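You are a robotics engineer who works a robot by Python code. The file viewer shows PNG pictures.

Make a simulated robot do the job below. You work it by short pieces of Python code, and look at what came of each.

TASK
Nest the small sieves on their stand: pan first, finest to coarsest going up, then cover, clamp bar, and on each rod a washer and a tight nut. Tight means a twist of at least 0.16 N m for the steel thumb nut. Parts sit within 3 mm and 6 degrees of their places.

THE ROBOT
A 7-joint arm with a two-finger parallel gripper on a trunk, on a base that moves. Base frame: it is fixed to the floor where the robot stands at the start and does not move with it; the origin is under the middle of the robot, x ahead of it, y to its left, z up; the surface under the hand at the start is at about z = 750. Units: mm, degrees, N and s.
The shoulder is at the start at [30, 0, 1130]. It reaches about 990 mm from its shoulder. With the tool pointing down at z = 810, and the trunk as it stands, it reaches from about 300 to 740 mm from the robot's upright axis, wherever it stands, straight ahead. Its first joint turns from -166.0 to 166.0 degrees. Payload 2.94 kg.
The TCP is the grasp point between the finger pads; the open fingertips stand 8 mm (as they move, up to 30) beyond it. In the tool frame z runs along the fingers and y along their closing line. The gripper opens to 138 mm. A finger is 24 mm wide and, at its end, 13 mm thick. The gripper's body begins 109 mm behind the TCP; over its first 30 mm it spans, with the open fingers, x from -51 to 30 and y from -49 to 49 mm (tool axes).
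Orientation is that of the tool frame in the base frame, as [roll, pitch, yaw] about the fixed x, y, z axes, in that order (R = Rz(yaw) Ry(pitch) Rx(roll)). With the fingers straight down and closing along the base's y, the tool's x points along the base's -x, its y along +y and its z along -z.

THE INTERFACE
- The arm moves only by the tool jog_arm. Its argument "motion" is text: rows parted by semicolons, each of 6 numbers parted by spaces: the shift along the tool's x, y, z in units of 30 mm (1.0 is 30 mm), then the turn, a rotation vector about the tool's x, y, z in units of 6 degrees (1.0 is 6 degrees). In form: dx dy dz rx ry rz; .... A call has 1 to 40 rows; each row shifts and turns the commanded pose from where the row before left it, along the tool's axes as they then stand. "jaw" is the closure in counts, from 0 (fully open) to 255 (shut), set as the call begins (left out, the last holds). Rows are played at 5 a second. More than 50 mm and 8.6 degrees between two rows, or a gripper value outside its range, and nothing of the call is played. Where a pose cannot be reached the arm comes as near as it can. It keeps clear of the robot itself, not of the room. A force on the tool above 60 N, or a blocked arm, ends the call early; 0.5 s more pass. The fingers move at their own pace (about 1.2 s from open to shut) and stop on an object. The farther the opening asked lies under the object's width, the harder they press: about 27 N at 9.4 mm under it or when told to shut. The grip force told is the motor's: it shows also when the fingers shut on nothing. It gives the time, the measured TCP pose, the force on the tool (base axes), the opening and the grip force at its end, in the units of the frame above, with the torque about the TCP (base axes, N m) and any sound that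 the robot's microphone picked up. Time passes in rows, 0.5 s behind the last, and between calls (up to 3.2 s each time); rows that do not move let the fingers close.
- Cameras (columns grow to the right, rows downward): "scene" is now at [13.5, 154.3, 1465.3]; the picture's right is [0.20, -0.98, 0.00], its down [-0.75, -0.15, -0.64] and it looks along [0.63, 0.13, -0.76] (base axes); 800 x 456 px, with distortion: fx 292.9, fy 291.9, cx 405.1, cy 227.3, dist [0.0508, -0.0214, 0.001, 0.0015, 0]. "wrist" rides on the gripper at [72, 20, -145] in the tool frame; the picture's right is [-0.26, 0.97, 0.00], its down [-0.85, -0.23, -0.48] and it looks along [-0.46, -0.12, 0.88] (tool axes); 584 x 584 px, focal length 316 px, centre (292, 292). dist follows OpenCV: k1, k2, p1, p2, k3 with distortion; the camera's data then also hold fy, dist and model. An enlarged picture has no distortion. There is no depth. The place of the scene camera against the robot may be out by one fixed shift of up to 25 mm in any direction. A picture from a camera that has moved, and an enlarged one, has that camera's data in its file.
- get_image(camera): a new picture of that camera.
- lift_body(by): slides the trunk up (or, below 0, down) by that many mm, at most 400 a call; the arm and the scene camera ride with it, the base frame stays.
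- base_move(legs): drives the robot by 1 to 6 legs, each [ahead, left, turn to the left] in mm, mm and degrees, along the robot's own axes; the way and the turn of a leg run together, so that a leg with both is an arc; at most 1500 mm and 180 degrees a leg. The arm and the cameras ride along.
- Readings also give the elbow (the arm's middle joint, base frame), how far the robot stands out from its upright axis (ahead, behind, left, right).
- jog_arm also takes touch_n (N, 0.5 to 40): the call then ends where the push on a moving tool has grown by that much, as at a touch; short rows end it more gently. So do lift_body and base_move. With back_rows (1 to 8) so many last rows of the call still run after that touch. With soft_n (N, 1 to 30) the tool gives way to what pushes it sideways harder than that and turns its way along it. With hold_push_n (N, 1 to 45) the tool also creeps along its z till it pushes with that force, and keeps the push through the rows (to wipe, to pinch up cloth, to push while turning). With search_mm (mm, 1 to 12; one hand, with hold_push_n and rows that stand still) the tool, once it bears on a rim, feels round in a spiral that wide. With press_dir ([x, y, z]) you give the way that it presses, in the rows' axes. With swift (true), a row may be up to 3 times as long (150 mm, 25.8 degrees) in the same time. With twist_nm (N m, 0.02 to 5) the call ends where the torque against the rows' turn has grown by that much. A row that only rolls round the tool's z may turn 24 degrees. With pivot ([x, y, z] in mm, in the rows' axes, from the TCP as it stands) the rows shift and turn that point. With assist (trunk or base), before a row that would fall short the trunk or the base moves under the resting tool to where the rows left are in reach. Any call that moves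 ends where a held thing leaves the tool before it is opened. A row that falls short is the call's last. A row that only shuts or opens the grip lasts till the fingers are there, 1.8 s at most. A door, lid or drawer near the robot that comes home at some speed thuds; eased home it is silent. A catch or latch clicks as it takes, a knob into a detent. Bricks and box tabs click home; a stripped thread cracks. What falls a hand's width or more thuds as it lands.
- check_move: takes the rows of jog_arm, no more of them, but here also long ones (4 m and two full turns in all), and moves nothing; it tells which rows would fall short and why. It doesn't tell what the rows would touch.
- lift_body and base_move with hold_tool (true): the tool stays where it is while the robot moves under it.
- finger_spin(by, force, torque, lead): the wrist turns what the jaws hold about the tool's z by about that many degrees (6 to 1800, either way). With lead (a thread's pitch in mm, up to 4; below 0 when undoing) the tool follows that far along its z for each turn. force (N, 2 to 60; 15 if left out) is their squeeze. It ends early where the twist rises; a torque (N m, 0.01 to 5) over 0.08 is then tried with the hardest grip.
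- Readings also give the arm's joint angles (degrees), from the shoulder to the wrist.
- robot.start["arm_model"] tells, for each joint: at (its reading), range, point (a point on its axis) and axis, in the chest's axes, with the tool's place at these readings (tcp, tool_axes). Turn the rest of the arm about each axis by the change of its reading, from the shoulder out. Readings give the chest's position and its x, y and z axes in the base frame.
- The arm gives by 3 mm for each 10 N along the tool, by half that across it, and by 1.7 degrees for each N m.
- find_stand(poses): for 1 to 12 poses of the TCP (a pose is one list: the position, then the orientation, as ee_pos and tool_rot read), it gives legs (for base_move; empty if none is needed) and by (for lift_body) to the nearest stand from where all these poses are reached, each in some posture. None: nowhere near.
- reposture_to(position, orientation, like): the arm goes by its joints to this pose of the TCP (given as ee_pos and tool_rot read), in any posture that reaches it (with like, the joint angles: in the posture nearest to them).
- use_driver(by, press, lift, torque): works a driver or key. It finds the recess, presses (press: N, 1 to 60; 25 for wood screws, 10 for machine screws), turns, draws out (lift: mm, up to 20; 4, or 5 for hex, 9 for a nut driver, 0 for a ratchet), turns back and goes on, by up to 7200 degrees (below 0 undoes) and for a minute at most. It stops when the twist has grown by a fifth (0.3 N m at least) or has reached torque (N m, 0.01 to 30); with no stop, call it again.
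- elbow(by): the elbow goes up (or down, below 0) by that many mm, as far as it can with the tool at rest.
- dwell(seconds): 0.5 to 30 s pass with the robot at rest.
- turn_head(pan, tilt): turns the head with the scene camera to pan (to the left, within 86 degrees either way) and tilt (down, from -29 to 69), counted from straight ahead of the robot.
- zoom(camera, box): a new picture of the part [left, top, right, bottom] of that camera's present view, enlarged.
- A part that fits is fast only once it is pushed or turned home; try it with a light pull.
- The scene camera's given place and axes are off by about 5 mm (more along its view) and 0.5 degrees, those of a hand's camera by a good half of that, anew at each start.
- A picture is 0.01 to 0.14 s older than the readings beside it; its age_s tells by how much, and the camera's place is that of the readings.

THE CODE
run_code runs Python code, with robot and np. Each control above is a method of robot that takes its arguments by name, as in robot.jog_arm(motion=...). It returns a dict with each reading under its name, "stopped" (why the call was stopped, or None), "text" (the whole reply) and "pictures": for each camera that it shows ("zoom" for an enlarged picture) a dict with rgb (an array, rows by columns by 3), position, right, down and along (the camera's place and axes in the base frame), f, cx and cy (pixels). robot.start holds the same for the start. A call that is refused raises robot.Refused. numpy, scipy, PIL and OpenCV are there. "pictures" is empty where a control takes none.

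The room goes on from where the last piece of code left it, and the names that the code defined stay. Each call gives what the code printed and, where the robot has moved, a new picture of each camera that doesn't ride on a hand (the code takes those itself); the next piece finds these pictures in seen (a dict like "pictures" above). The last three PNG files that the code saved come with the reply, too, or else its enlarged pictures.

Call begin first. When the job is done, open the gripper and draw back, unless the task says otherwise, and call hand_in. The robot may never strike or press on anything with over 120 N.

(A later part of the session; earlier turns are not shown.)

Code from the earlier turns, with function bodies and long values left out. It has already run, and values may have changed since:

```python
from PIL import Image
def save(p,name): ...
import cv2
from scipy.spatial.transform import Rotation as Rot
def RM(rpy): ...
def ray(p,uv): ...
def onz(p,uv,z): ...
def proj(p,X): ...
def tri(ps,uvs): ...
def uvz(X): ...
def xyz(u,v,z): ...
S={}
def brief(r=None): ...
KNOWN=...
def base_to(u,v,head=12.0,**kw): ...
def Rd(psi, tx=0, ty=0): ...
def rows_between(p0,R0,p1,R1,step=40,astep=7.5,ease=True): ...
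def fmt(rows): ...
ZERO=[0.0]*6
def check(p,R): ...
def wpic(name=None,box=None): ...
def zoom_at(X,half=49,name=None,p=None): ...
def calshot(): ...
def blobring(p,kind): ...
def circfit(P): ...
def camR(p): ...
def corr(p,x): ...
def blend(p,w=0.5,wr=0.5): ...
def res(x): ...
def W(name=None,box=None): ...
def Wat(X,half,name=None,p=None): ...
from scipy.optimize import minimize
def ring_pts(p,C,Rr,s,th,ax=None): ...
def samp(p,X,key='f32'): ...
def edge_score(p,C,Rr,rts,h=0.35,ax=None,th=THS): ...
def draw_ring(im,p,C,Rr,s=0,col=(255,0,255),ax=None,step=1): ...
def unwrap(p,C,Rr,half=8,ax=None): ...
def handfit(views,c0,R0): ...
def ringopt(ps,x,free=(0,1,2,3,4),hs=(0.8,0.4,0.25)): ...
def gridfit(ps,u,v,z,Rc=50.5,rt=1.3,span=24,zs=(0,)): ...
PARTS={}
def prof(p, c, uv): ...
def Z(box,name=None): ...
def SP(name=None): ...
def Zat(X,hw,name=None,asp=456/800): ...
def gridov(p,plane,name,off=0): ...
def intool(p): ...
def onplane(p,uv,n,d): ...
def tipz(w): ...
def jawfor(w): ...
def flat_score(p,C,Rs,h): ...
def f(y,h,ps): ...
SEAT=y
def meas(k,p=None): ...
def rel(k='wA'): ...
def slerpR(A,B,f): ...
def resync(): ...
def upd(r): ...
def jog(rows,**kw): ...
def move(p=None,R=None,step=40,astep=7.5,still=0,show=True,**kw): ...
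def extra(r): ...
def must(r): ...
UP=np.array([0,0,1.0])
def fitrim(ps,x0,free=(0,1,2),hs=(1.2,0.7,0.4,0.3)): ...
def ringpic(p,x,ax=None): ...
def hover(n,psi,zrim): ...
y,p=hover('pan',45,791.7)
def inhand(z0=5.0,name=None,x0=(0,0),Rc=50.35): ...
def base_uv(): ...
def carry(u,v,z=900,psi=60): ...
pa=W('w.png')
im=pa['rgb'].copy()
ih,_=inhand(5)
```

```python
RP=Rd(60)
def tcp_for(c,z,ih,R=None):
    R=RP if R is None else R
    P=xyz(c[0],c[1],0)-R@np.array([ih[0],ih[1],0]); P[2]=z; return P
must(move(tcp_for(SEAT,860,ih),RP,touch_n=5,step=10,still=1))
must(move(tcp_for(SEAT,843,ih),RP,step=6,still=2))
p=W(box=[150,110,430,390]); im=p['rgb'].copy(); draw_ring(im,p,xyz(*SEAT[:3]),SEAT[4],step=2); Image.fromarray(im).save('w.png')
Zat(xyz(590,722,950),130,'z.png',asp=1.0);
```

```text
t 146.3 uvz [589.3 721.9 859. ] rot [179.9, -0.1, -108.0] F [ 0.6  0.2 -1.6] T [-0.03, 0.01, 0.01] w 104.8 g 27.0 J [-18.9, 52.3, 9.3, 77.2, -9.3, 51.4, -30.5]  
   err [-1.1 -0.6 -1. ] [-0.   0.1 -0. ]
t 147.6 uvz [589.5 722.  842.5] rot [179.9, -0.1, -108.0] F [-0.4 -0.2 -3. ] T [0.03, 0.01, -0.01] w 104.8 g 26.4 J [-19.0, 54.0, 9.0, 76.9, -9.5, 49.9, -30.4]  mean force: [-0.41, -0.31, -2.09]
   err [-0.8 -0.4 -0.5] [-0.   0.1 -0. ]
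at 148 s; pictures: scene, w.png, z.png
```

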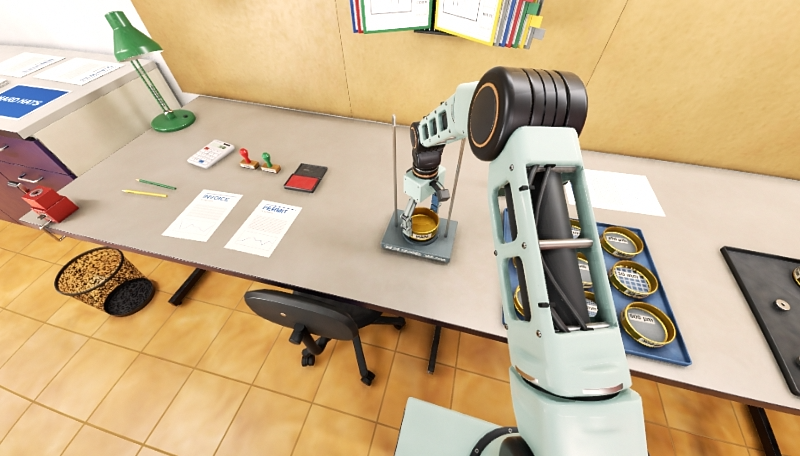

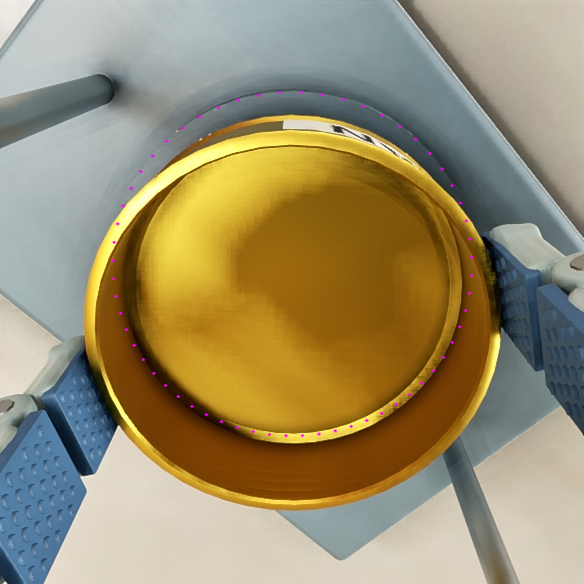

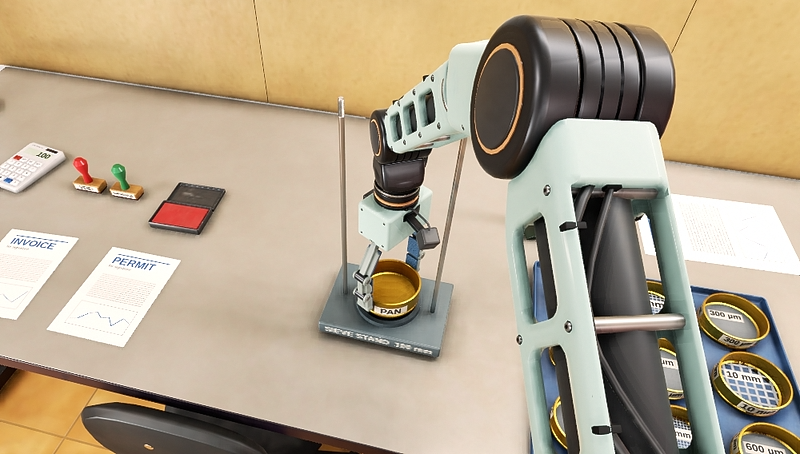

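```python
def down(d,touch=3,step=1.5,still=2,**kw):
    return move(S['cp']-UP*d,touch_n=touch,step=step,still=still,**kw)
down(24)
jog([ZERO]*4); brief()
inhand(5,'a.png')
```

```text
t 150.6 uvz [590.8 722.  827.9] rot [180.0, 0.0, -108.1] F [ 0.6 -0.9 -0.8] T [0.01, -0.07, 0.01] w 104.8 g 26.7 J [-19.2, 55.5, 8.9, 76.6, -9.8, 48.6, -30.2] STOP:stopped in row 12: the force on the tool changed by as much as was asked; the commanded pose now lies on the row's line, as far along as the tool got stopped in row 12: the force on the tool changed by as much as was asked; the commanded pose now lies on the row's line, as far along as the tool got
   err [ 0.7 -0.3  9. ] [ 0.  -0.  -0.1]
t 151.4 uvz [590.7 722.1 827.9] rot [180.0, 0.0, -108.0] F [-0.7 -1.1 -0.5] T [-0.02, -0.1, 0.01] w 104.8 g 26.9 J [-19.2, 55.5, 8.8, 76.7, -9.8, 48.5, -30.2]  mean force: [-0.27, 0.01, -0.29]
in hand [0.79, -0.15, 5.46, 1.05, 0.63] 9.5
at 151 s; pictures: scene, a.png
```

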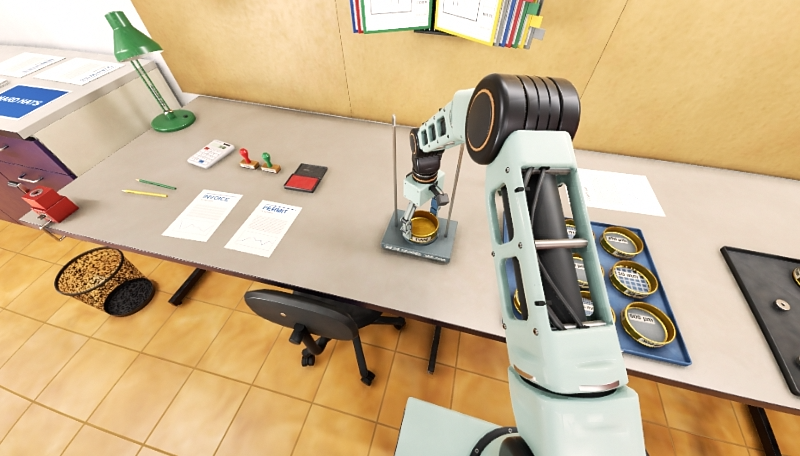

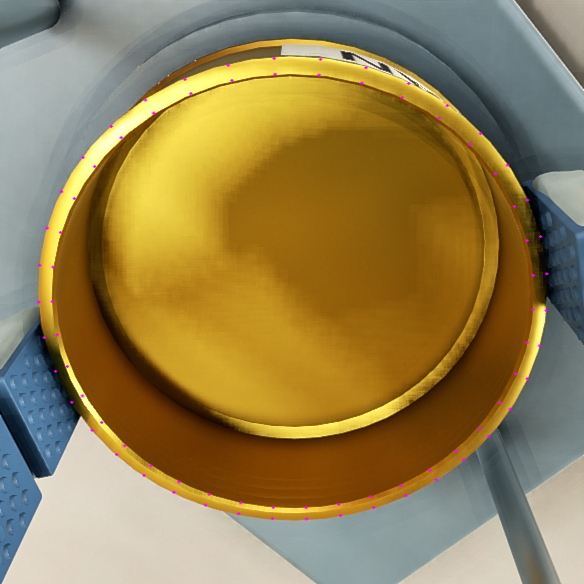

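```python
def extra(r):
    o=[]
    for l in r['text'].split('\n'):
        if l.startswith(KNOWN+('joints allow',)) or l==r['stopped']: continue
        o.append(l)
    return ' | '.join(o)
def brief(r=None):
    r=r or S['r']
    F=np.array(r.get('mean force',r['ft_force']));T=np.array(r['torque'])
    st=(r['stopped'] or '').split('; the commanded')[0]
    print('t',r['t'],'uvz',uvz(r['ee_pos']),'rot',r['tool_rot'],'F',uvz(F),'T',np.round(uvz(T),2).tolist(),'w',r['gripper_width'],'g',r['grip_force'],st,' | '.join(l for l in extra(r).split(' | ') if not l.startswith('mean force')))
def step(du=0,dv=0,dz=0,still=3,**kw):
    r=move(S['cp']+xyz(du,dv,dz),step=kw.pop('st',1.0),still=still,show=False,**kw)
    if not r['stopped']: brief(r)
    return r
step(du=-1.0); step(du=-1.0); step(dz=-1.0)
```

```text
t 152.3 uvz [590.  722.5 827.5] rot [179.9, -0.1, -108.0] F [ 0.1  0.1 -2. ] T [-0.02, -0.02, 0.01] w 104.8 g 26.8  
t 153.2 uvz [589.9 722.4 827.3] rot [-179.8, 0.0, -108.1] F [ 1.4 -0.2 -1. ] T [0.01, -0.07, 0.0] w 104.8 g 26.7  
t 154.1 uvz [589.8 722.7 827.2] rot [-179.7, 0.0, -108.0] F [ 2.7 -0.9  2. ] T [0.08, -0.06, -0.05] w 104.8 g 26.6
at 154 s; pictures: scene
```

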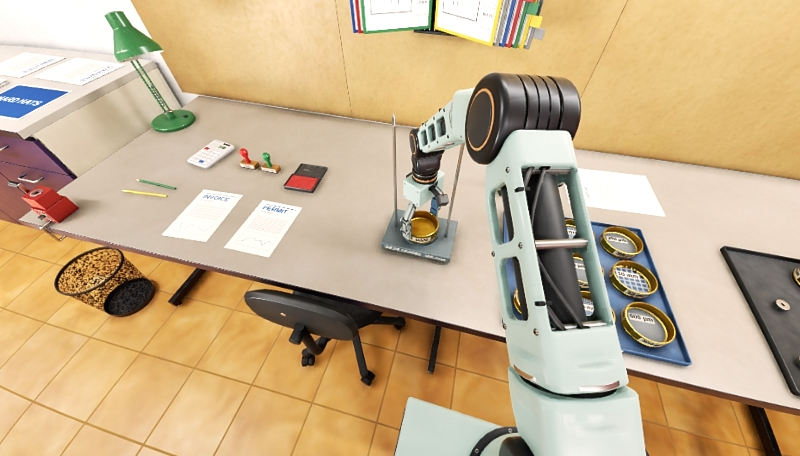

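```python
step(du=1.0,dz=1.3)
c0=S['cp'].copy()
for d in [(1,0),(-1,0),(0,1),(0,-1)]:
    r=move(c0+xyz(d[0]*4,d[1]*4,0),touch_n=2.5,step=0.5,show=False)
    if not r['stopped']: brief()
    move(c0,step=1,still=2,show=False)
brief()
```

```text
t 155.4 uvz [589.9 722.5 827.3] rot [-179.9, 0.0, -108.0] F [ 1.4 -0.2 -1.7] T [-0.01, -0.07, -0.02] w 104.8 g 27.0  
t 157.1 uvz [590.8 723.6 827.8] rot [-179.9, 0.0, -108.0] F [-0.8 -0.8  0.5] T [-0.03, -0.09, 0.04] w 104.8 g 27.0 stopped in row 6: the force on the tool changed by as much as was asked 
   err [-3.3  1.2  0.1] [-0.  -0.1  0.1]
t 159.9 uvz [589.4 721.7 827.4] rot [179.9, 0.1, -107.9] F [-0.1  0.9 -2.4] T [0.01, -0.07, 0.02] w 104.8 g 27.1 stopped in row 7: the force on the tool changed by as much as was asked 
   err [ 3.3 -0.7 -0.3] [0.1 0.  0. ]
t 163.0 uvz [590.3 723.8 828.7] rot [180.0, -0.1, -108.0] F [-0.9 -0.9 -1.3] T [-0.1, -0.02, 0.0] w 104.8 g 26.8 stopped in row 8: the force on the tool changed by as much as was asked 
   err [ 0.1 -2.6  1. ] [-0.2 -0.  -0. ]
t 165.7 uvz [589.2 721.6 827.5] rot [180.0, 0.0, -108.0] F [-1.   1.7 -0.2] T [-0.01, -0.09, -0.01] w 104.8 g 27.0 stopped in row 5: the force on the tool changed by as much as was asked 
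   err [-1.   3.2 -0.2] [ 0. -0.  0.]
t 166.8 uvz [590.9 721.1 827.9] rot [180.0, 0.0, -108.1] F [-0.9  0.2  0.2] T [0.03, -0.05, -0.02] w 104.8 g 26.8
at 167 s; pictures: scene
```

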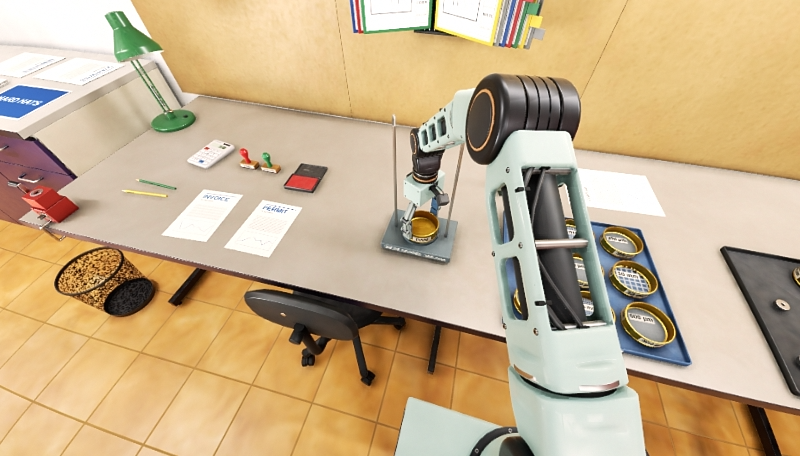

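```python
jog([ZERO]*8,hold_push_n=8); brief()
jog([ZERO]*3); brief()
```

```text
t 168.6 uvz [589.7 722.4 826.4] rot [-179.8, 0.0, -108.0] F [-1.6  0.2  5.1] T [-0.14, -0.17, 0.06] w 104.8 g 27.1  
t 169.3 uvz [589.7 722.5 826.4] rot [-179.8, 0.0, -108.0] F [-2.1 -0.2  5.2] T [-0.14, -0.23, 0.02] w 104.8 g 27.1
at 169 s; pictures: scene
```

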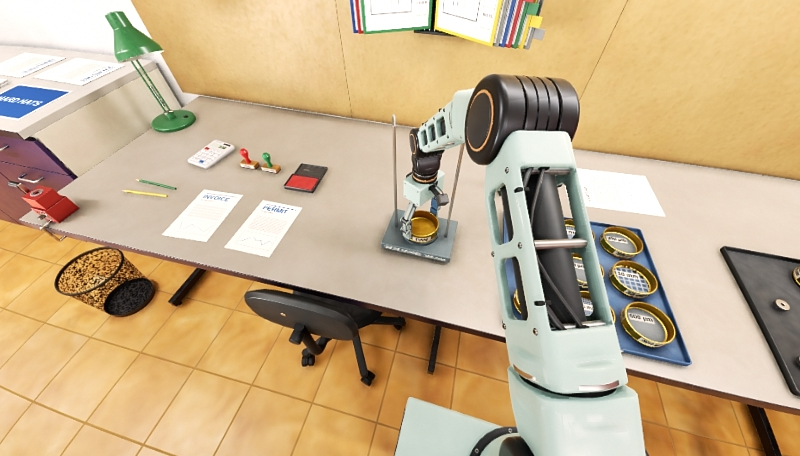

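```python
jog([ZERO]*4,jaw=jawfor(118)); brief()
y0,_=inhand(5)
must(move(S['cp']+UP*60,RP,step=15,still=2))
def rimcheck(z,c=None,name=None):
    c=SEAT if c is None else c
    p=Wat(xyz(c[0],c[1],z),105)
    y,sc=fitrim([p],[c[0],c[1],z])
    def f(t,h):
        return -edge_score(p,xyz(*t[:3]),50.35,[-1.3,1.3],h,ax=xyz(np.tan(np.radians(t[3])),np.tan(np.radians(t[4])),1))
    t=np.r_[y[:3],0,0]
    for h in (0.8,0.4,0.3):
        s=minimize(f,t,args=(h,),method='Nelder-Mead',options=dict(initial_simplex=np.vstack([t,t+np.eye(5)*h]),xatol=0.01,fatol=0.002)); t=s.x
    print('rim',y[:3].round(2).tolist(),round(sc,1),'with tilt',t.round(2).tolist(),round(-s.fun,1))
    if name: Image.fromarray(ringpic(p,y)).save(name)
    return y,t,p
y,t,p=rimcheck(821,name='a.png')
Zat(xyz(590,722,810),50,'z.png');
```

```text
t 170.9 uvz [591.3 723.3 826.8] rot [-179.9, 0.0, -108.0] F [ 0.1 -0.2 -0.1] T [0.0, 0.02, 0.0] w 118.3 g 0.0  
in hand [0.86, -0.21, 4.49, 1.0, 0.46] 9.7
t 172.4 uvz [591.1 722.6 883. ] rot [-179.9, 0.0, -108.0] F [-0.4  0.1  0.4] T [0.01, 0.01, -0.01] w 118.3 g 0.1  
   err [ 1.4  0.2 -3.4] [-0.1 -0.1  0. ]
rim [591.18, 722.15, 820.97] 9.0 with tilt [591.24, 721.93, 821.77, 1.57, -0.21] 9.4
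at 172 s; pictures: scene, a.png, z.png
```

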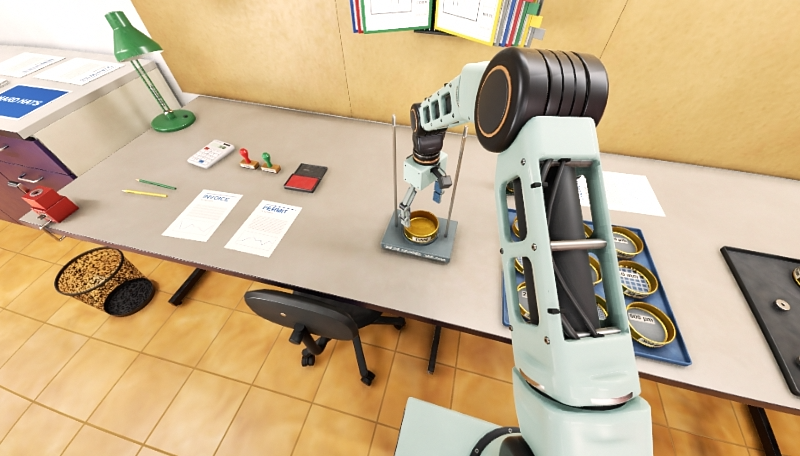

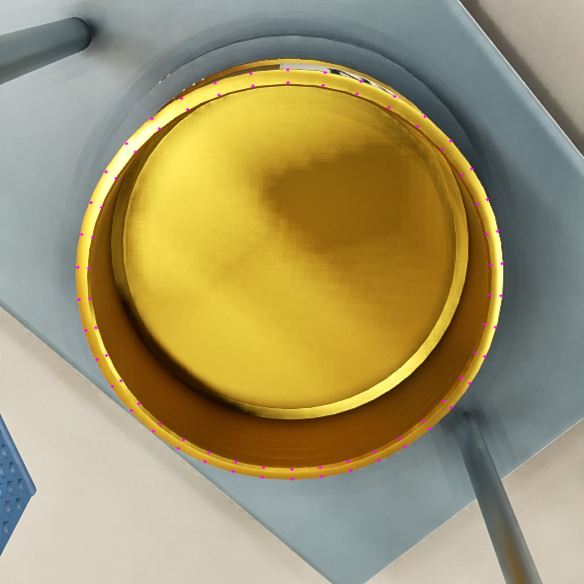

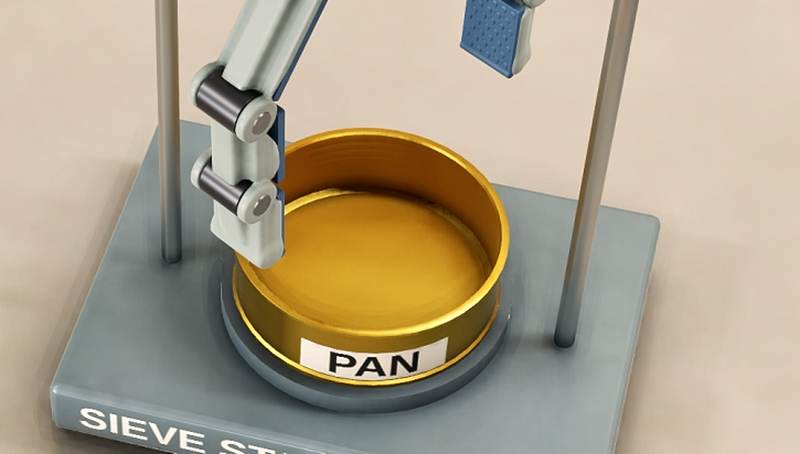

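```python
STACK=[('pan',np.array([591.0,722.2,821.3]))]
def leave(z=None):
    z=z or max(S['cp'][2],880)
    must(move(xyz(460,722,z),RP,step=25,show=False))
def pick(n,psi=45,zrim=784.3):
    y,p=hover(n,psi,zrim); im1=ringpic(p,y)
    if np.linalg.norm(y[:2]-PARTS[n][:2])>5: Image.fromarray(im1).save('a.png'); raise RuntimeError('moved?')
    must(move(xyz(y[0],y[1],zrim+30),Rd(psi),show=False))
    must(move(xyz(y[0],y[1],zrim+5),Rd(psi),touch_n=5,step=8,still=1,show=False))
    jog([ZERO]*2,jaw=jawfor(109)); jog([ZERO]*4,jaw=jawfor(88)); brief()
    if not 102<S['r']['gripper_width']<107: raise RuntimeError('grip')
    must(move(S['cp']+UP*10,step=5,show=False))
    must(move(S['cp']+UP*80,still=3))
    ih,im2=inhand(5)
    Image.fromarray(np.hstack([im1,cv2.rotate(im2,cv2.ROTATE_180)])).resize((876,438)).save('a.png')
    return ih
leave()
must(move(xyz(440,480,880),Rd(50),show=False))
ih=pick('63')
```

```text
63 was [576.2 263.7 784.9] now [576.73, 262.13, 784.3] 10.3 free z [576.71, 262.08, 784.63] 10.4
t 183.5 uvz [577.5 262.5 788.2] rot [-179.9, -0.4, -123.2] F [ 0.1 -0.2  0.2] T [0.01, -0.0, -0.03] w 105.1 g 27.0  
t 185.7 uvz [576.6 261.7 877.2] rot [-179.9, -0.4, -123.2] F [-0.2 -0.  -0.8] T [0.0, 0.0, 0.0] w 105.1 g 26.8  
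   err [-0.  -0.7 -1.4] [-0.3  0.1 -0.1]
in hand [-0.86, -0.25, 3.83, 0.12, 1.03] 9.7
at 186 s; pictures: scene, a.png
```

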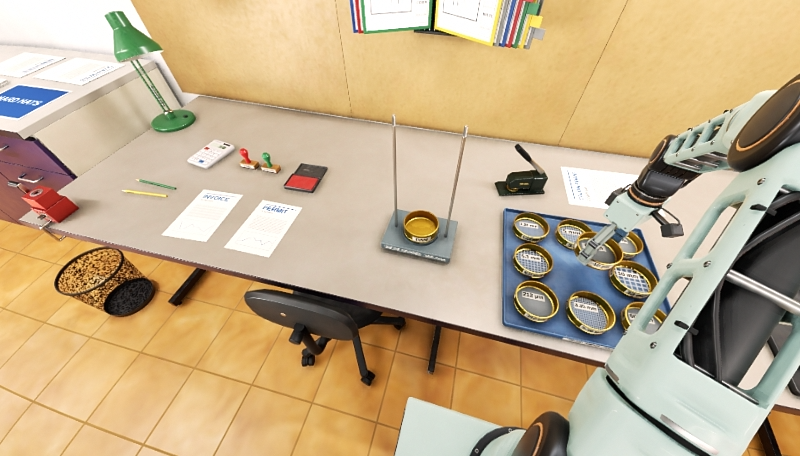

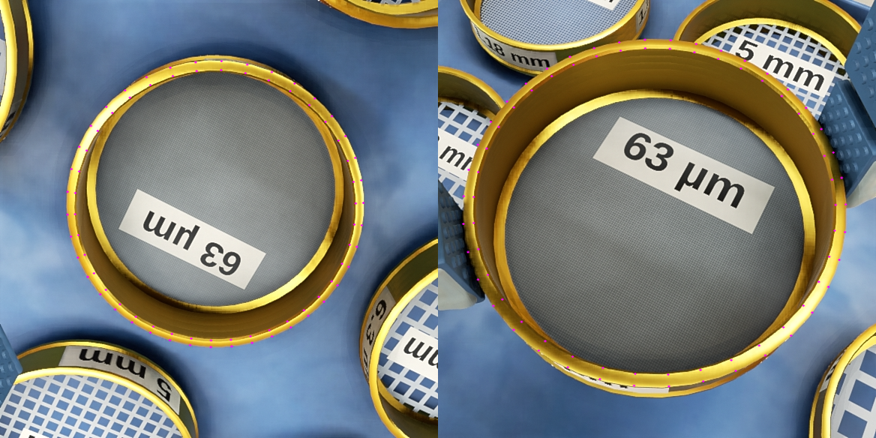

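```python
PITCH=25.0
def approach(ih,pitch=None):
    top=STACK[-1][1]; zs=top[2]+(pitch or PITCH)+ih[2]; zc=max(zs+35,880)
    bu,bv=base_uv()
    must(move(xyz(440,bv+60,zc),RP,step=30,show=False))
    must(move(xyz(460,722,zc),RP,step=30,show=False))
    must(move(tcp_for(top,zc,ih),RP,step=15,show=False))
    must(move(tcp_for(top,zs+14,ih),RP,step=6,still=2,show=False))
    e=S['p']-tcp_for(top,zs+14,ih); print('hover err',uvz(e),'seat z',round(zs,1))
    return zs
zs=approach(ih)
down(18); jog([ZERO]*3); brief()
```

```text
hover err [0.  0.3 0.5] seat z 850.1
t 197.5 uvz [591.4 721.  855. ] rot [-179.9, 0.1, -108.1] F [-0.8 -1.3 -1.5] T [-0.01, -0.01, 0.0] w 105.1 g 26.7 stopped in row 9: the force on the tool changed by as much as was asked 
   err [ 1.1 -0.7  8.8] [ 0.  -0.1 -0.1]
t 198.1 uvz [590.3 723.1 855.7] rot [-179.9, 0.1, -108.1] F [-0.1 -0.2 -1. ] T [-0.02, 0.01, -0.01] w 105.1 g 27.1
at 198 s; pictures: scene
```

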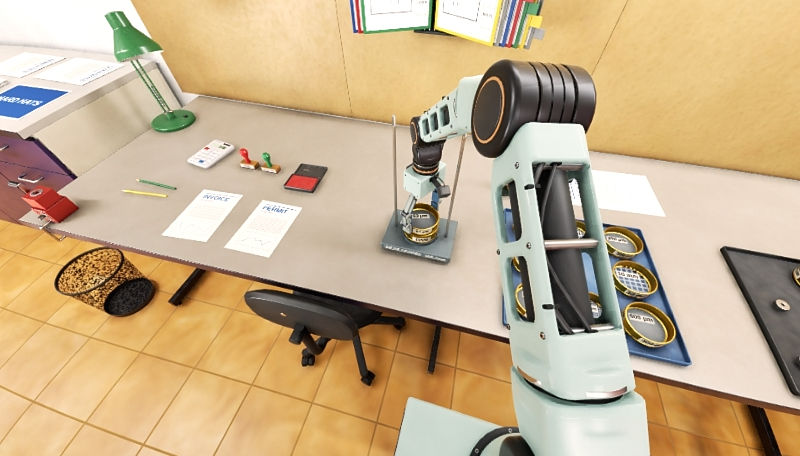

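```python
step(dz=-1); step(dz=-1); step(dz=-1)
inhand(4,'a.png');
```

```text
t 199.0 uvz [591.3 720.8 854.5] rot [-179.9, 0.2, -108.1] F [-1.  -0.5 -0.4] T [0.02, -0.04, 0.03] w 105.1 g 26.8  
t 199.9 uvz [590.1 720.8 853.6] rot [-179.9, 0.2, -108.1] F [-0.2 -0.8  0.4] T [0.0, -0.04, -0.01] w 105.1 g 26.9  
t 200.8 uvz [589.5 721.4 853.4] rot [-179.8, 0.2, -108.1] F [-0.8 -2.6  1. ] T [0.01, -0.02, -0.04] w 105.1 g 27.1  
in hand [0.04, -0.18, 3.49, -2.33, 0.56] 9.2
at 201 s; pictures: scene, a.png
```

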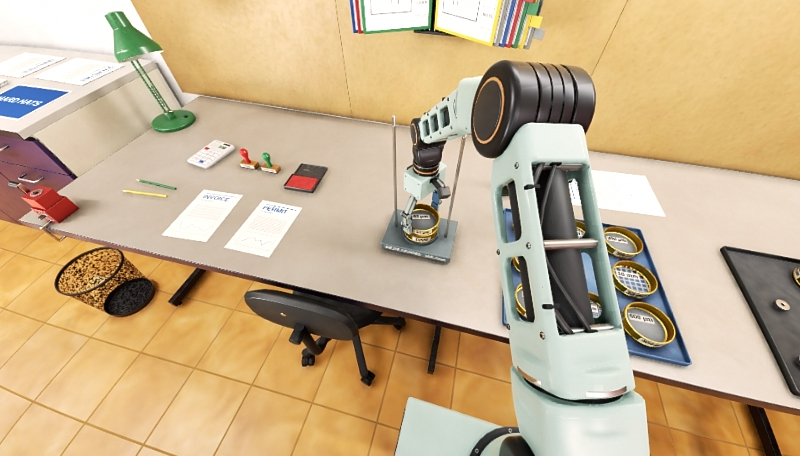

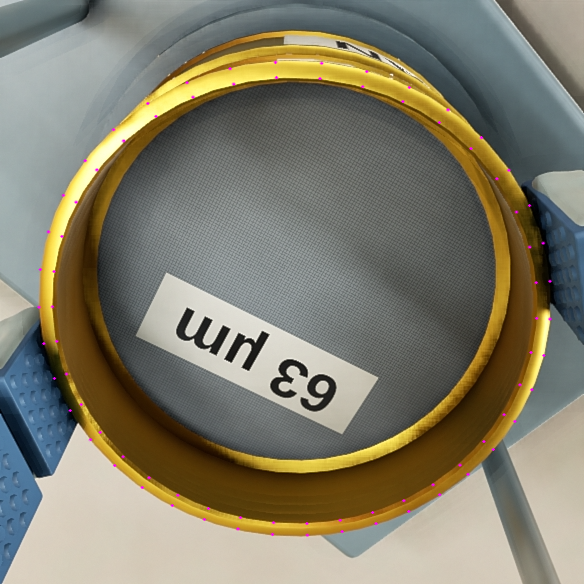

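```python
step(du=-0.5,dv=-0.9); inhand(4)
step(dz=-1.5); inhand(4)
step(dz=-1.5); inhand(4);
```

```text
t 202.1 uvz [590.4 721.4 850.4] rot [-179.9, 0.2, -108.0] F [-0.2 -0.1  1.2] T [-0.02, 0.01, -0.02] w 105.1 g 27.2  
in hand [-0.28, -0.17, 3.51, -1.15, 0.59] 9.2
t 203.4 uvz [590.6 721.5 850.6] rot [-179.9, 0.2, -108.0] F [-0.   0.2  0.3] T [-0.06, 0.03, 0.0] w 105.1 g 27.3  
in hand [-0.58, -0.11, 3.46, -0.02, 0.27] 9.5
t 204.7 uvz [590.9 721.1 849.9] rot [-179.9, 0.3, -108.0] F [-0.1 -0.2  1.1] T [-0.09, -0.08, 0.03] w 105.1 g 26.8  
in hand [-0.93, -0.16, 3.55, 1.16, 0.45] 9.5
at 205 s; pictures: scene, 342_zoom.png, 344_zoom.png, 346_zoom.png
```

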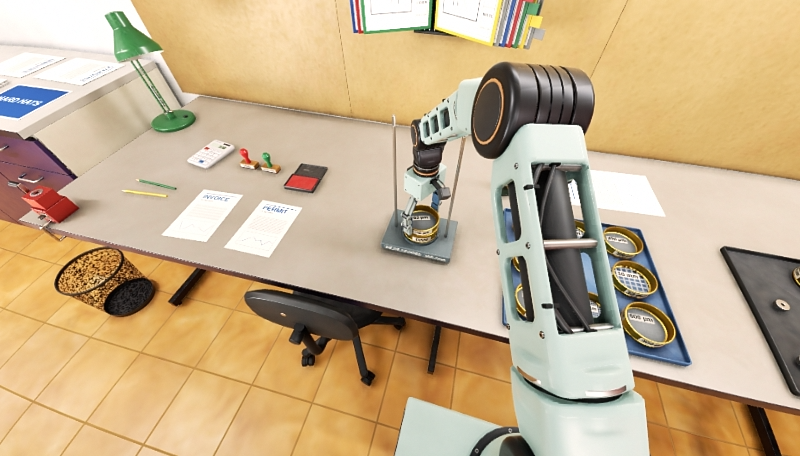

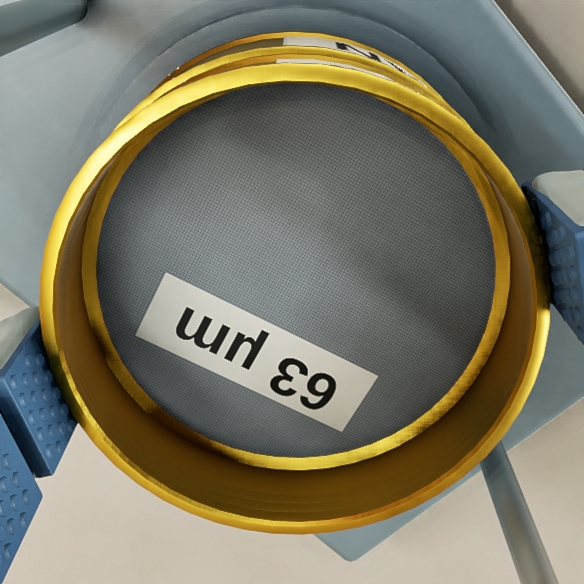

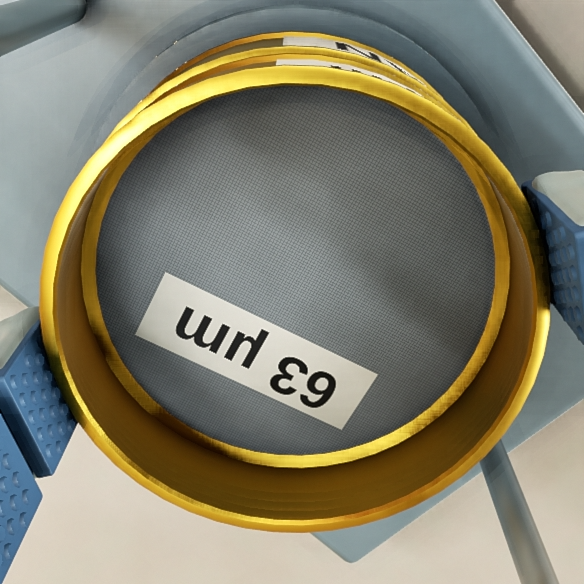

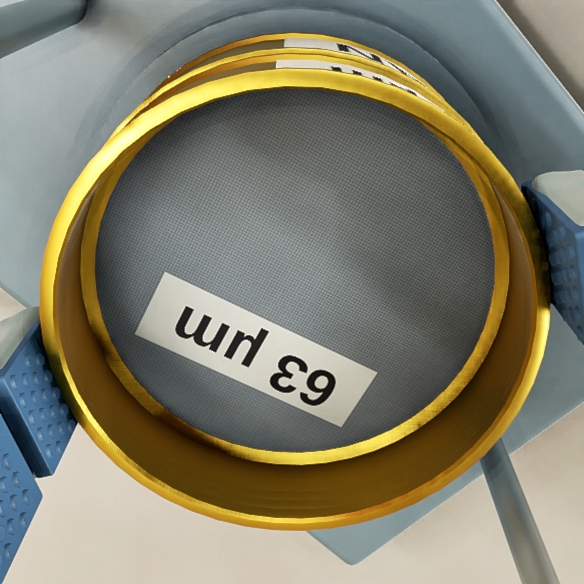

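```python
def finish(n,pitch=None):
    jog([ZERO]*8,hold_push_n=8); brief()
    jog([ZERO]*4,jaw=jawfor(118)); resync()
    y0,_=inhand(4)
    must(move(S['cp']+UP*60,RP,step=15,still=2,show=False))
    top=STACK[-1][1]
    y,t,p=rimcheck(top[2]+(pitch or PITCH),top)
    zz=Zat(xyz(590,722,y[2]-20),50)
    Image.fromarray(np.hstack([cv2.resize(cv2.rotate(ringpic(p,y),cv2.ROTATE_180),(456,456)),zz['rgb'][:,100:700]])).save('b.png')
    c=0.5*y[:3]+0.5*np.r_[top[:2],y[2]]
    STACK.append((n,c)); print(n,'stack',c,'step',round(y[2]-top[2],1))
finish('63')
```

```text
t 206.6 uvz [590.5 722.3 848.8] rot [179.9, 0.4, -108.0] F [-0.5  0.1  6.3] T [-0.13, -0.25, 0.0] w 105.1 g 26.9  
in hand [-0.92, -0.19, 3.56, 1.13, 0.47] 9.7
rim [591.17, 722.09, 845.59] 9.2 with tilt [591.09, 722.01, 846.02, 1.01, 0.69] 9.4
Traceback (most recent call last):
  File "code42", line 13, in <module>
    finish('63')
    ~~~~~~^^^^^^
  File "code42", line 10, in finish
    Image.fromarray(np.hstack([cv2.resize(cv2.rotate(ringpic(p,y),cv2.ROTATE_180),(456,456)),zz['rgb'][:,100:700]])).save('b.png')
                    ~~~~~~~~~^^^^^^^^^^^^^^^^^^^^^^^^^^^^^^^^^^^^^^^^^^^^^^^^^^^^^^^^^^^^^^^^^^^^^^^^^^^^^^^^^^^^^^
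ValueError: all the input array dimensions except for the concatenation axis must match exactly, but along dimension 0, the array at index 0 has size 456 and the array at index 1 has size 454
at 210 s; pictures: scene, 350_zoom.png, 353_zoom.png, 355_zoom.png
```

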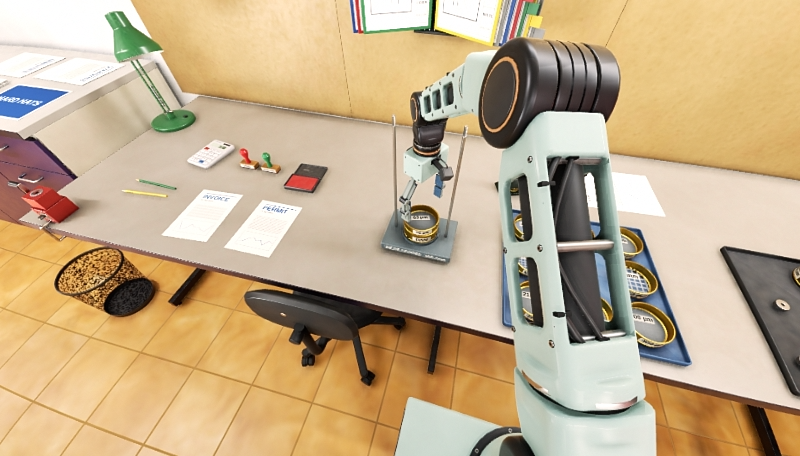

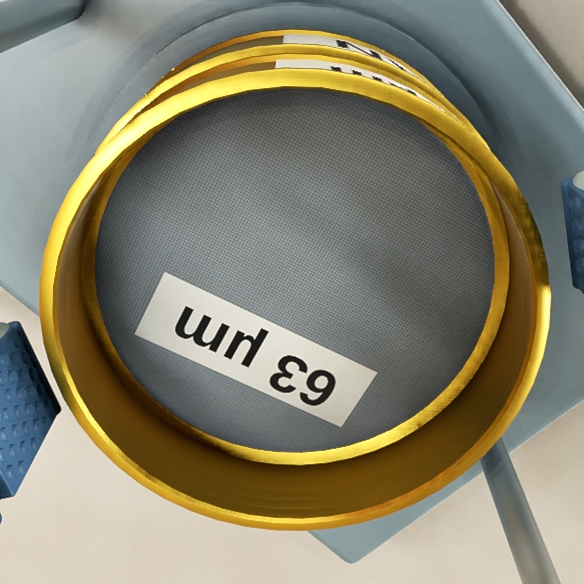

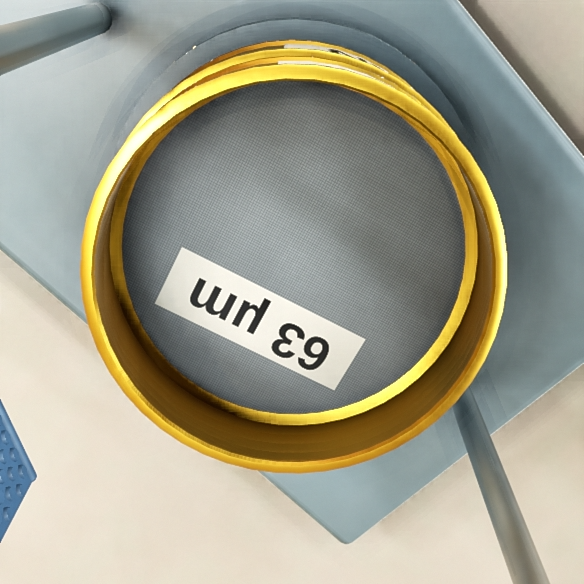

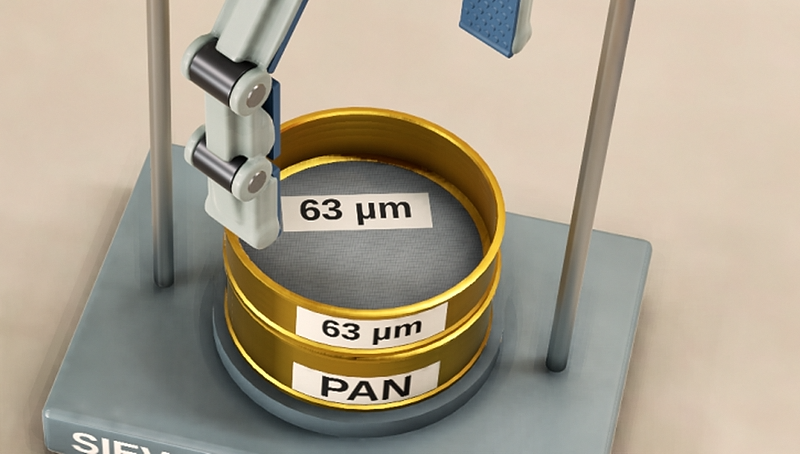

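```python
STACK.append(('63',np.array([591.1,722.1,845.8])))
def finish(n,pitch=None):
    jog([ZERO]*8,hold_push_n=8); brief()
    jog([ZERO]*4,jaw=jawfor(118)); resync()
    y0,_=inhand(4)
    must(move(S['cp']+UP*60,RP,step=15,still=2,show=False))
    top=STACK[-1][1]
    y,t,p=rimcheck(top[2]+(pitch or PITCH),top)
    c=0.5*y[:3]+0.5*np.r_[top[:2],y[2]]
    STACK.append((n,c)); print(n,'stack',c,'step',round(y[2]-top[2],1))
    zz=Zat(xyz(590,722,y[2]-20),50)
    Image.fromarray(np.hstack([cv2.resize(cv2.rotate(ringpic(p,y),cv2.ROTATE_180),(400,400)),cv2.resize(zz['rgb'][:,100:700],(528,400))])).save('b.png')
def goto_tray(v,u=10):
    leave()
    carry(u,v,z=max(900,min(S['cp'][2],1000)),psi=50)
goto_tray(-310)
ih=pick('150')
```

```text
base [  15.8 -305.8] 12.2 None 
150 was [ 575.  -494.5  783.7] now [575.04, -494.74, 784.3] 9.9 free z [574.97, -494.89, 785.22] 10.5
t 228.5 uvz [ 574.8 -495.2  789.1] rot [179.8, 0.1, -123.4] F [-0.1  0.1  0.2] T [-0.05, 0.0, -0.01] w 103.5 g 26.3  
t 230.7 uvz [ 574.7 -495.1  879.5] rot [179.8, 0.1, -123.4] F [-0.2 -0.1 -0.9] T [0.01, 0.01, 0.02] w 103.5 g 27.2  
   err [-0.2 -0.3  0.3] [ 0.1  0.  -0.3]
in hand [-0.87, -0.11, 4.77, 0.69, 0.42] 9.7
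at 231 s; pictures: scene, a.png
```

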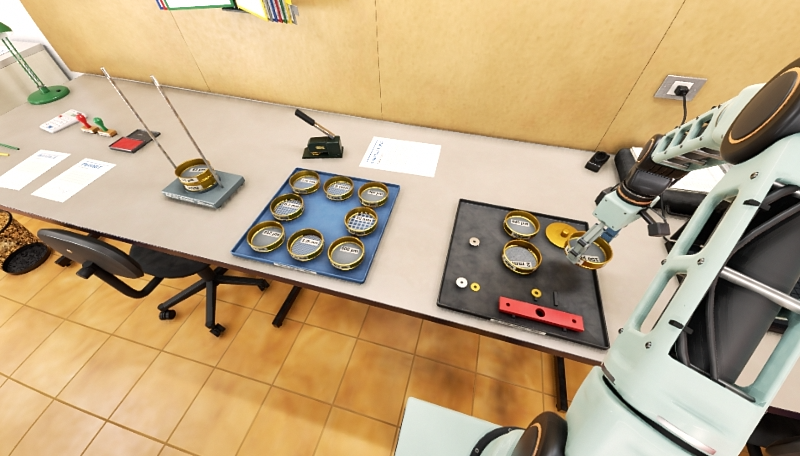

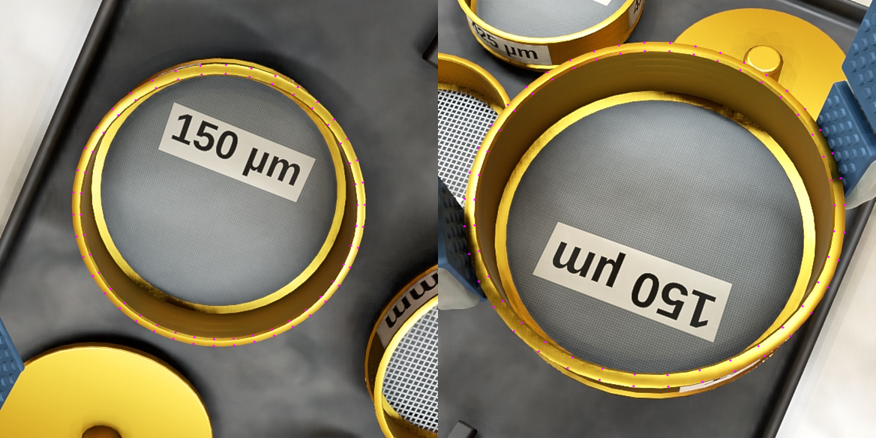

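```python
import io,contextlib
def quiet(f,*a,**k):
    with contextlib.redirect_stdout(io.StringIO()): return f(*a,**k)
def FT():
    r=S['r']; return uvz(r.get('mean force',r['ft_force'])),uvz(r['torque'])
def insert(ih,zs,tilt=True,rz=-0.035,maxit=16):
    jog([ZERO]*5); F0,_=FT()
    must(move(np.r_[S['cp'][:2],zs+7.0],step=3,still=2,show=False))
    dz=-1.5; lat=np.zeros(3)
    for it in range(maxit):
        must(move(S['cp']+xyz(lat[0],lat[1],dz),step=1.2,still=3,show=False))
        F,T=FT(); F=F-F0; h=S['p'][2]-zs
        y=quiet(inhand,ih[2])[0] if tilt else ih
        dt=y[3]-ih[3] if tilt else 0
        print('  h %.1f'%h,uvz(S['p'])[:2],'F',F,'T',T[:2].round(2).tolist(),'tilt',np.round(y[3:5],1) if tilt else '')
        lat=np.zeros(3); dz=-1.5
        tl=(y[3]-0.9) if tilt else 0
        if h<1.5 and F[2]>3 and abs(tl)<1.3: return True
        if h<-2.5: return F[2]>2
        if h>=1.0 or abs(tl)>1.3:
            if abs(tl)>1.3: lat+=-np.sign(tl)*0.6*uvz(S['cR'][:,0])
            if F[2]>2:
                rr=np.array([(rz*F[0]-T[1])/F[2],(T[0]+rz*F[1])/F[2],0])
                ya=uvz(S['cR'][:,1]); 
                if abs(rr@ya)>0.02 and h>2: lat+=-np.sign(rr@ya)*0.6*ya
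        if np.hypot(*F[:2])>1.2: lat[:2]+=np.clip(0.25*F[:2],-0.7,0.7)
        if F[2]>5: dz=0
        if F[2]>9: dz=1
    return False
def place(n,ih):
    zs=approach(ih); ok=insert(ih,zs); print('inserted',ok)
    if ok: finish(n)
    else: inhand(4,'b.png')
    return ok
carry(10,485); place('150',ih)
```

```text
base [  1.5 480.3] 12.3 None 
hover err [ 0.6 -0.1 -0.2] seat z 875.6
  h 5.4 [591.4 721.1] F [-0.5  0.   0.2] T [-0.02, 0.06] tilt [ 1.3 -0.2]
  h 3.1 [590.9 719.3] F [ 0.2 -0.   0. ] T [0.06, 0.02] tilt [ 1.3 -0.3]
  h 2.9 [591.6 720.1] F [-0.2 -0.2  0.7] T [-0.0, -0.01] tilt [ 1.3 -0.2]
  h 1.0 [590.7 720.8] F [-0.3  0.1  0.1] T [-0.01, 0.0] tilt [ 1.3 -0.2]
  h -2.0 [591.2 720.2] F [ 0.1 -0.2  1.5] T [-0.01, 0.11] tilt [ 1.1 -0.2]
  h -2.2 [591.1 720.1] F [ 0.6 -0.2  3.4] T [0.05, 0.15] tilt [ 1.1 -0.2]
inserted True
t 259.7 uvz [591.1 720.1 873.3] rot [179.8, 0.0, -108.1] F [ 0.2 -0.2  6.4] T [0.08, 0.21, -0.02] w 103.5 g 27.1  
in hand [-0.85, 0.02, 4.78, 1.01, -0.08] 9.7
rim [590.74, 721.4, 869.71] 9.3 with tilt [590.67, 721.29, 870.21, 0.95, 0.76] 9.5
150 stack [590.9 721.7 869.7] step 23.9
at 263 s; pictures: scene, b.png
```

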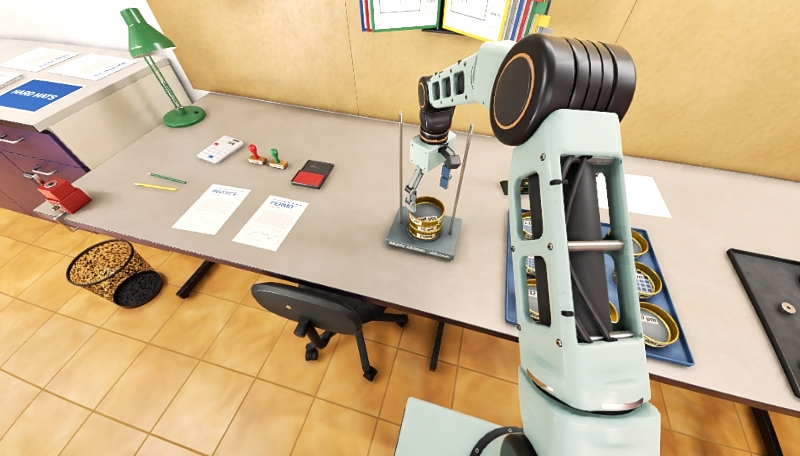

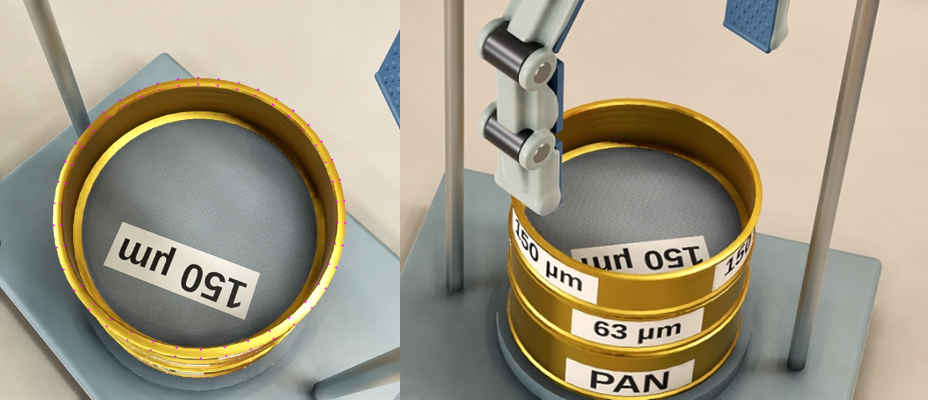

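```python
PITCH=24.2
leave()
must(move(xyz(440,480,900),Rd(50),show=False))
ih=pick('212'); place('212',ih)
```

```text
212 was [446.3 388.1 785.5] now [445.93, 388.1, 784.3] 9.8 free z [445.92, 387.94, 785.5] 10.5
t 273.2 uvz [446.9 387.9 790.2] rot [-179.9, 0.1, -123.0] F [-0.5 -0.   0.2] T [0.02, 0.03, -0.01] w 104.7 g 27.0  
t 275.5 uvz [446.2 390.2 879.6] rot [-179.9, 0.1, -123.0] F [-0.2  0.2 -0.5] T [-0.01, 0.0, 0.01] w 104.7 g 27.2  
   err [-0.   1.9  0.1] [-0.  -0.1 -0. ]
in hand [1.21, -0.25, 4.67, 0.56, 0.9] 9.7
hover err [ 1.1 -0.2 -0.2] seat z 898.6
  h 4.4 [591.5 723.4] F [-0.3 -0.5  0.2] T [0.0, -0.03] tilt [0.9 0.2]
  h 3.5 [591.4 723.9] F [ 0.1 -0.3 -0.1] T [-0.01, 0.01] tilt [0.9 0.2]
  h 1.3 [592.  722.2] F [-0.3 -0.4  0.1] T [-0.01, -0.02] tilt [0.9 0.2]
  h -0.6 [592.1 722.6] F [-0.5  0.   0.4] T [0.0, 0.0] tilt [0.9 0.2]
  h -0.7 [592.2 722.6] F [ 0.1 -0.2  3.5] T [0.01, -0.06] tilt [0.8 0.2]
inserted True
t 294.4 uvz [592.2 722.6 897.9] rot [-180.0, -0.3, -108.2] F [-0.4 -0.4  6.3] T [-0.03, -0.12, -0.03] w 104.7 g 26.5  
in hand [1.55, 0.16, 4.44, 0.82, 0.1] 9.6
rim [590.73, 721.58, 894.07] 9.7 with tilt [590.72, 721.53, 894.4, 0.69, 0.55] 9.8
212 stack [590.8 721.7 894.1] step 24.4
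at 298 s; pictures: scene, a.png, b.png
```

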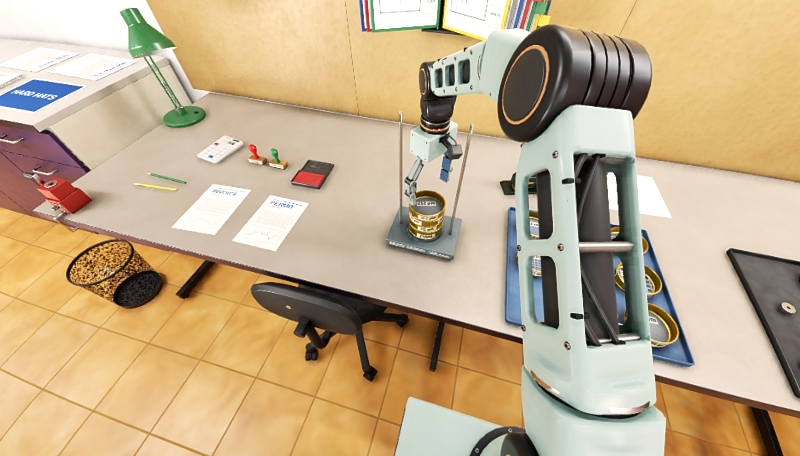

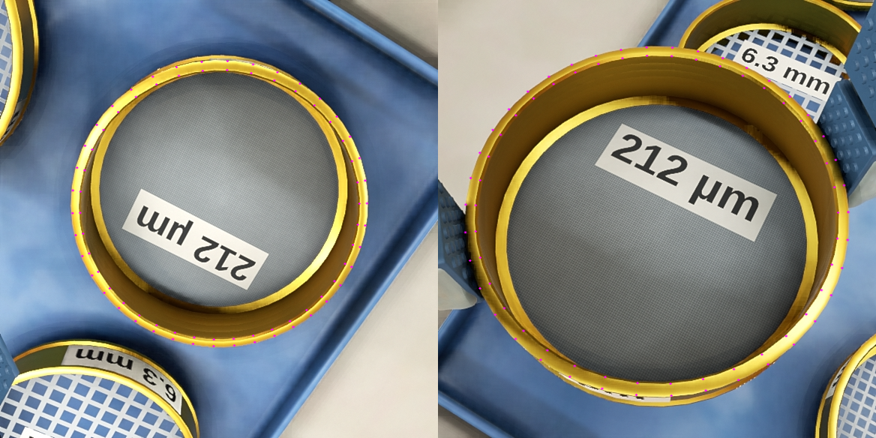

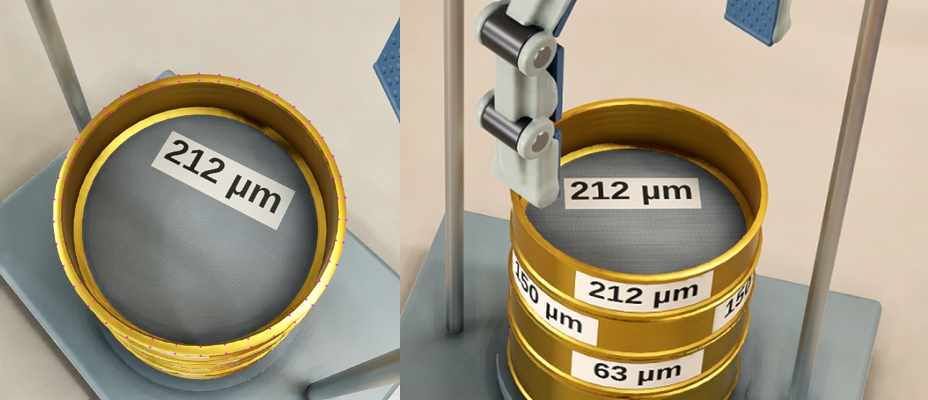

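```python
def leave():
    z=S['cp'][2]
    must(move(xyz(450,722,z),RP,step=25,show=False))
    bu,bv=base_uv()
    must(move(xyz(435,bv+60,z),RP,step=30,show=False))
def goto_tray(v,u=10):
    leave(); carry(u,v,z=900,psi=50)
goto_tray(180)
ih=pick('300'); carry(10,485); place('300',ih)
```

```text
base [ 15.1 182.2] 12.6 None 
300 was [707.5 138.9 784.6] now [708.81, 138.26, 784.3] 10.3 free z [708.78, 138.2, 784.65] 10.4
t 313.1 uvz [709.3 138.4 790.6] rot [-179.9, 0.0, -123.4] F [-0.2  0.1  0.3] T [-0.01, -0.04, 0.06] w 104.6 g 27.2  
t 315.5 uvz [709.9 138.7 879.7] rot [-179.9, 0.0, -123.4] F [-0.2  0.2 -0.8] T [-0.03, 0.02, -0.02] w 104.6 g 26.7  
   err [0.6 0.  0.5] [-0.  -0.1 -0.2]
in hand [0.81, -0.15, 5.59, 0.78, 0.49] 9.8
base [  7.4 483.5] 12.5 None 
hover err [ 0.2  0.2 -0.8] seat z 923.9
  h 5.1 [591.3 723. ] F [0.2 0.2 0. ] T [-0.04, 0.07] tilt [0.8 0.3]
  h 3.1 [590.9 722.5] F [-0.2  0.4 -0.2] T [0.03, 0.03] tilt [0.8 0.3]
  h 2.3 [591.4 722.7] F [-0.3  0.2 -0.4] T [-0.02, -0.01] tilt [1.  0.3]
  h 0.4 [592.9 722.9] F [-0.1  0.4 -0.1] T [-0.02, 0.0] tilt [0.8 0.3]
  h 0.0 [593.1 723. ] F [-0.1  0.2  1.1] T [-0.0, 0.03] tilt [1.  0.3]
  h 0.0 [593.1 723. ] F [-0.6 -0.3  5.3] T [-0.02, 0.11] tilt [0.9 0.3]
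inserted True
t 340.3 uvz [593.1 723.  923.8] rot [-179.8, -0.1, -107.9] F [-0.6 -0.1  6.4] T [0.05, 0.04, 0.01] w 104.6 g 26.7  
in hand [0.81, -0.1, 5.77, 0.91, 0.29] 9.7
rim [590.76, 721.11, 918.12] 9.5 with tilt [590.75, 721.05, 918.64, 1.0, 0.74] 9.7
300 stack [590.8 721.4 918.1] step 24.0
at 344 s; pictures: scene, a.png, b.png
```

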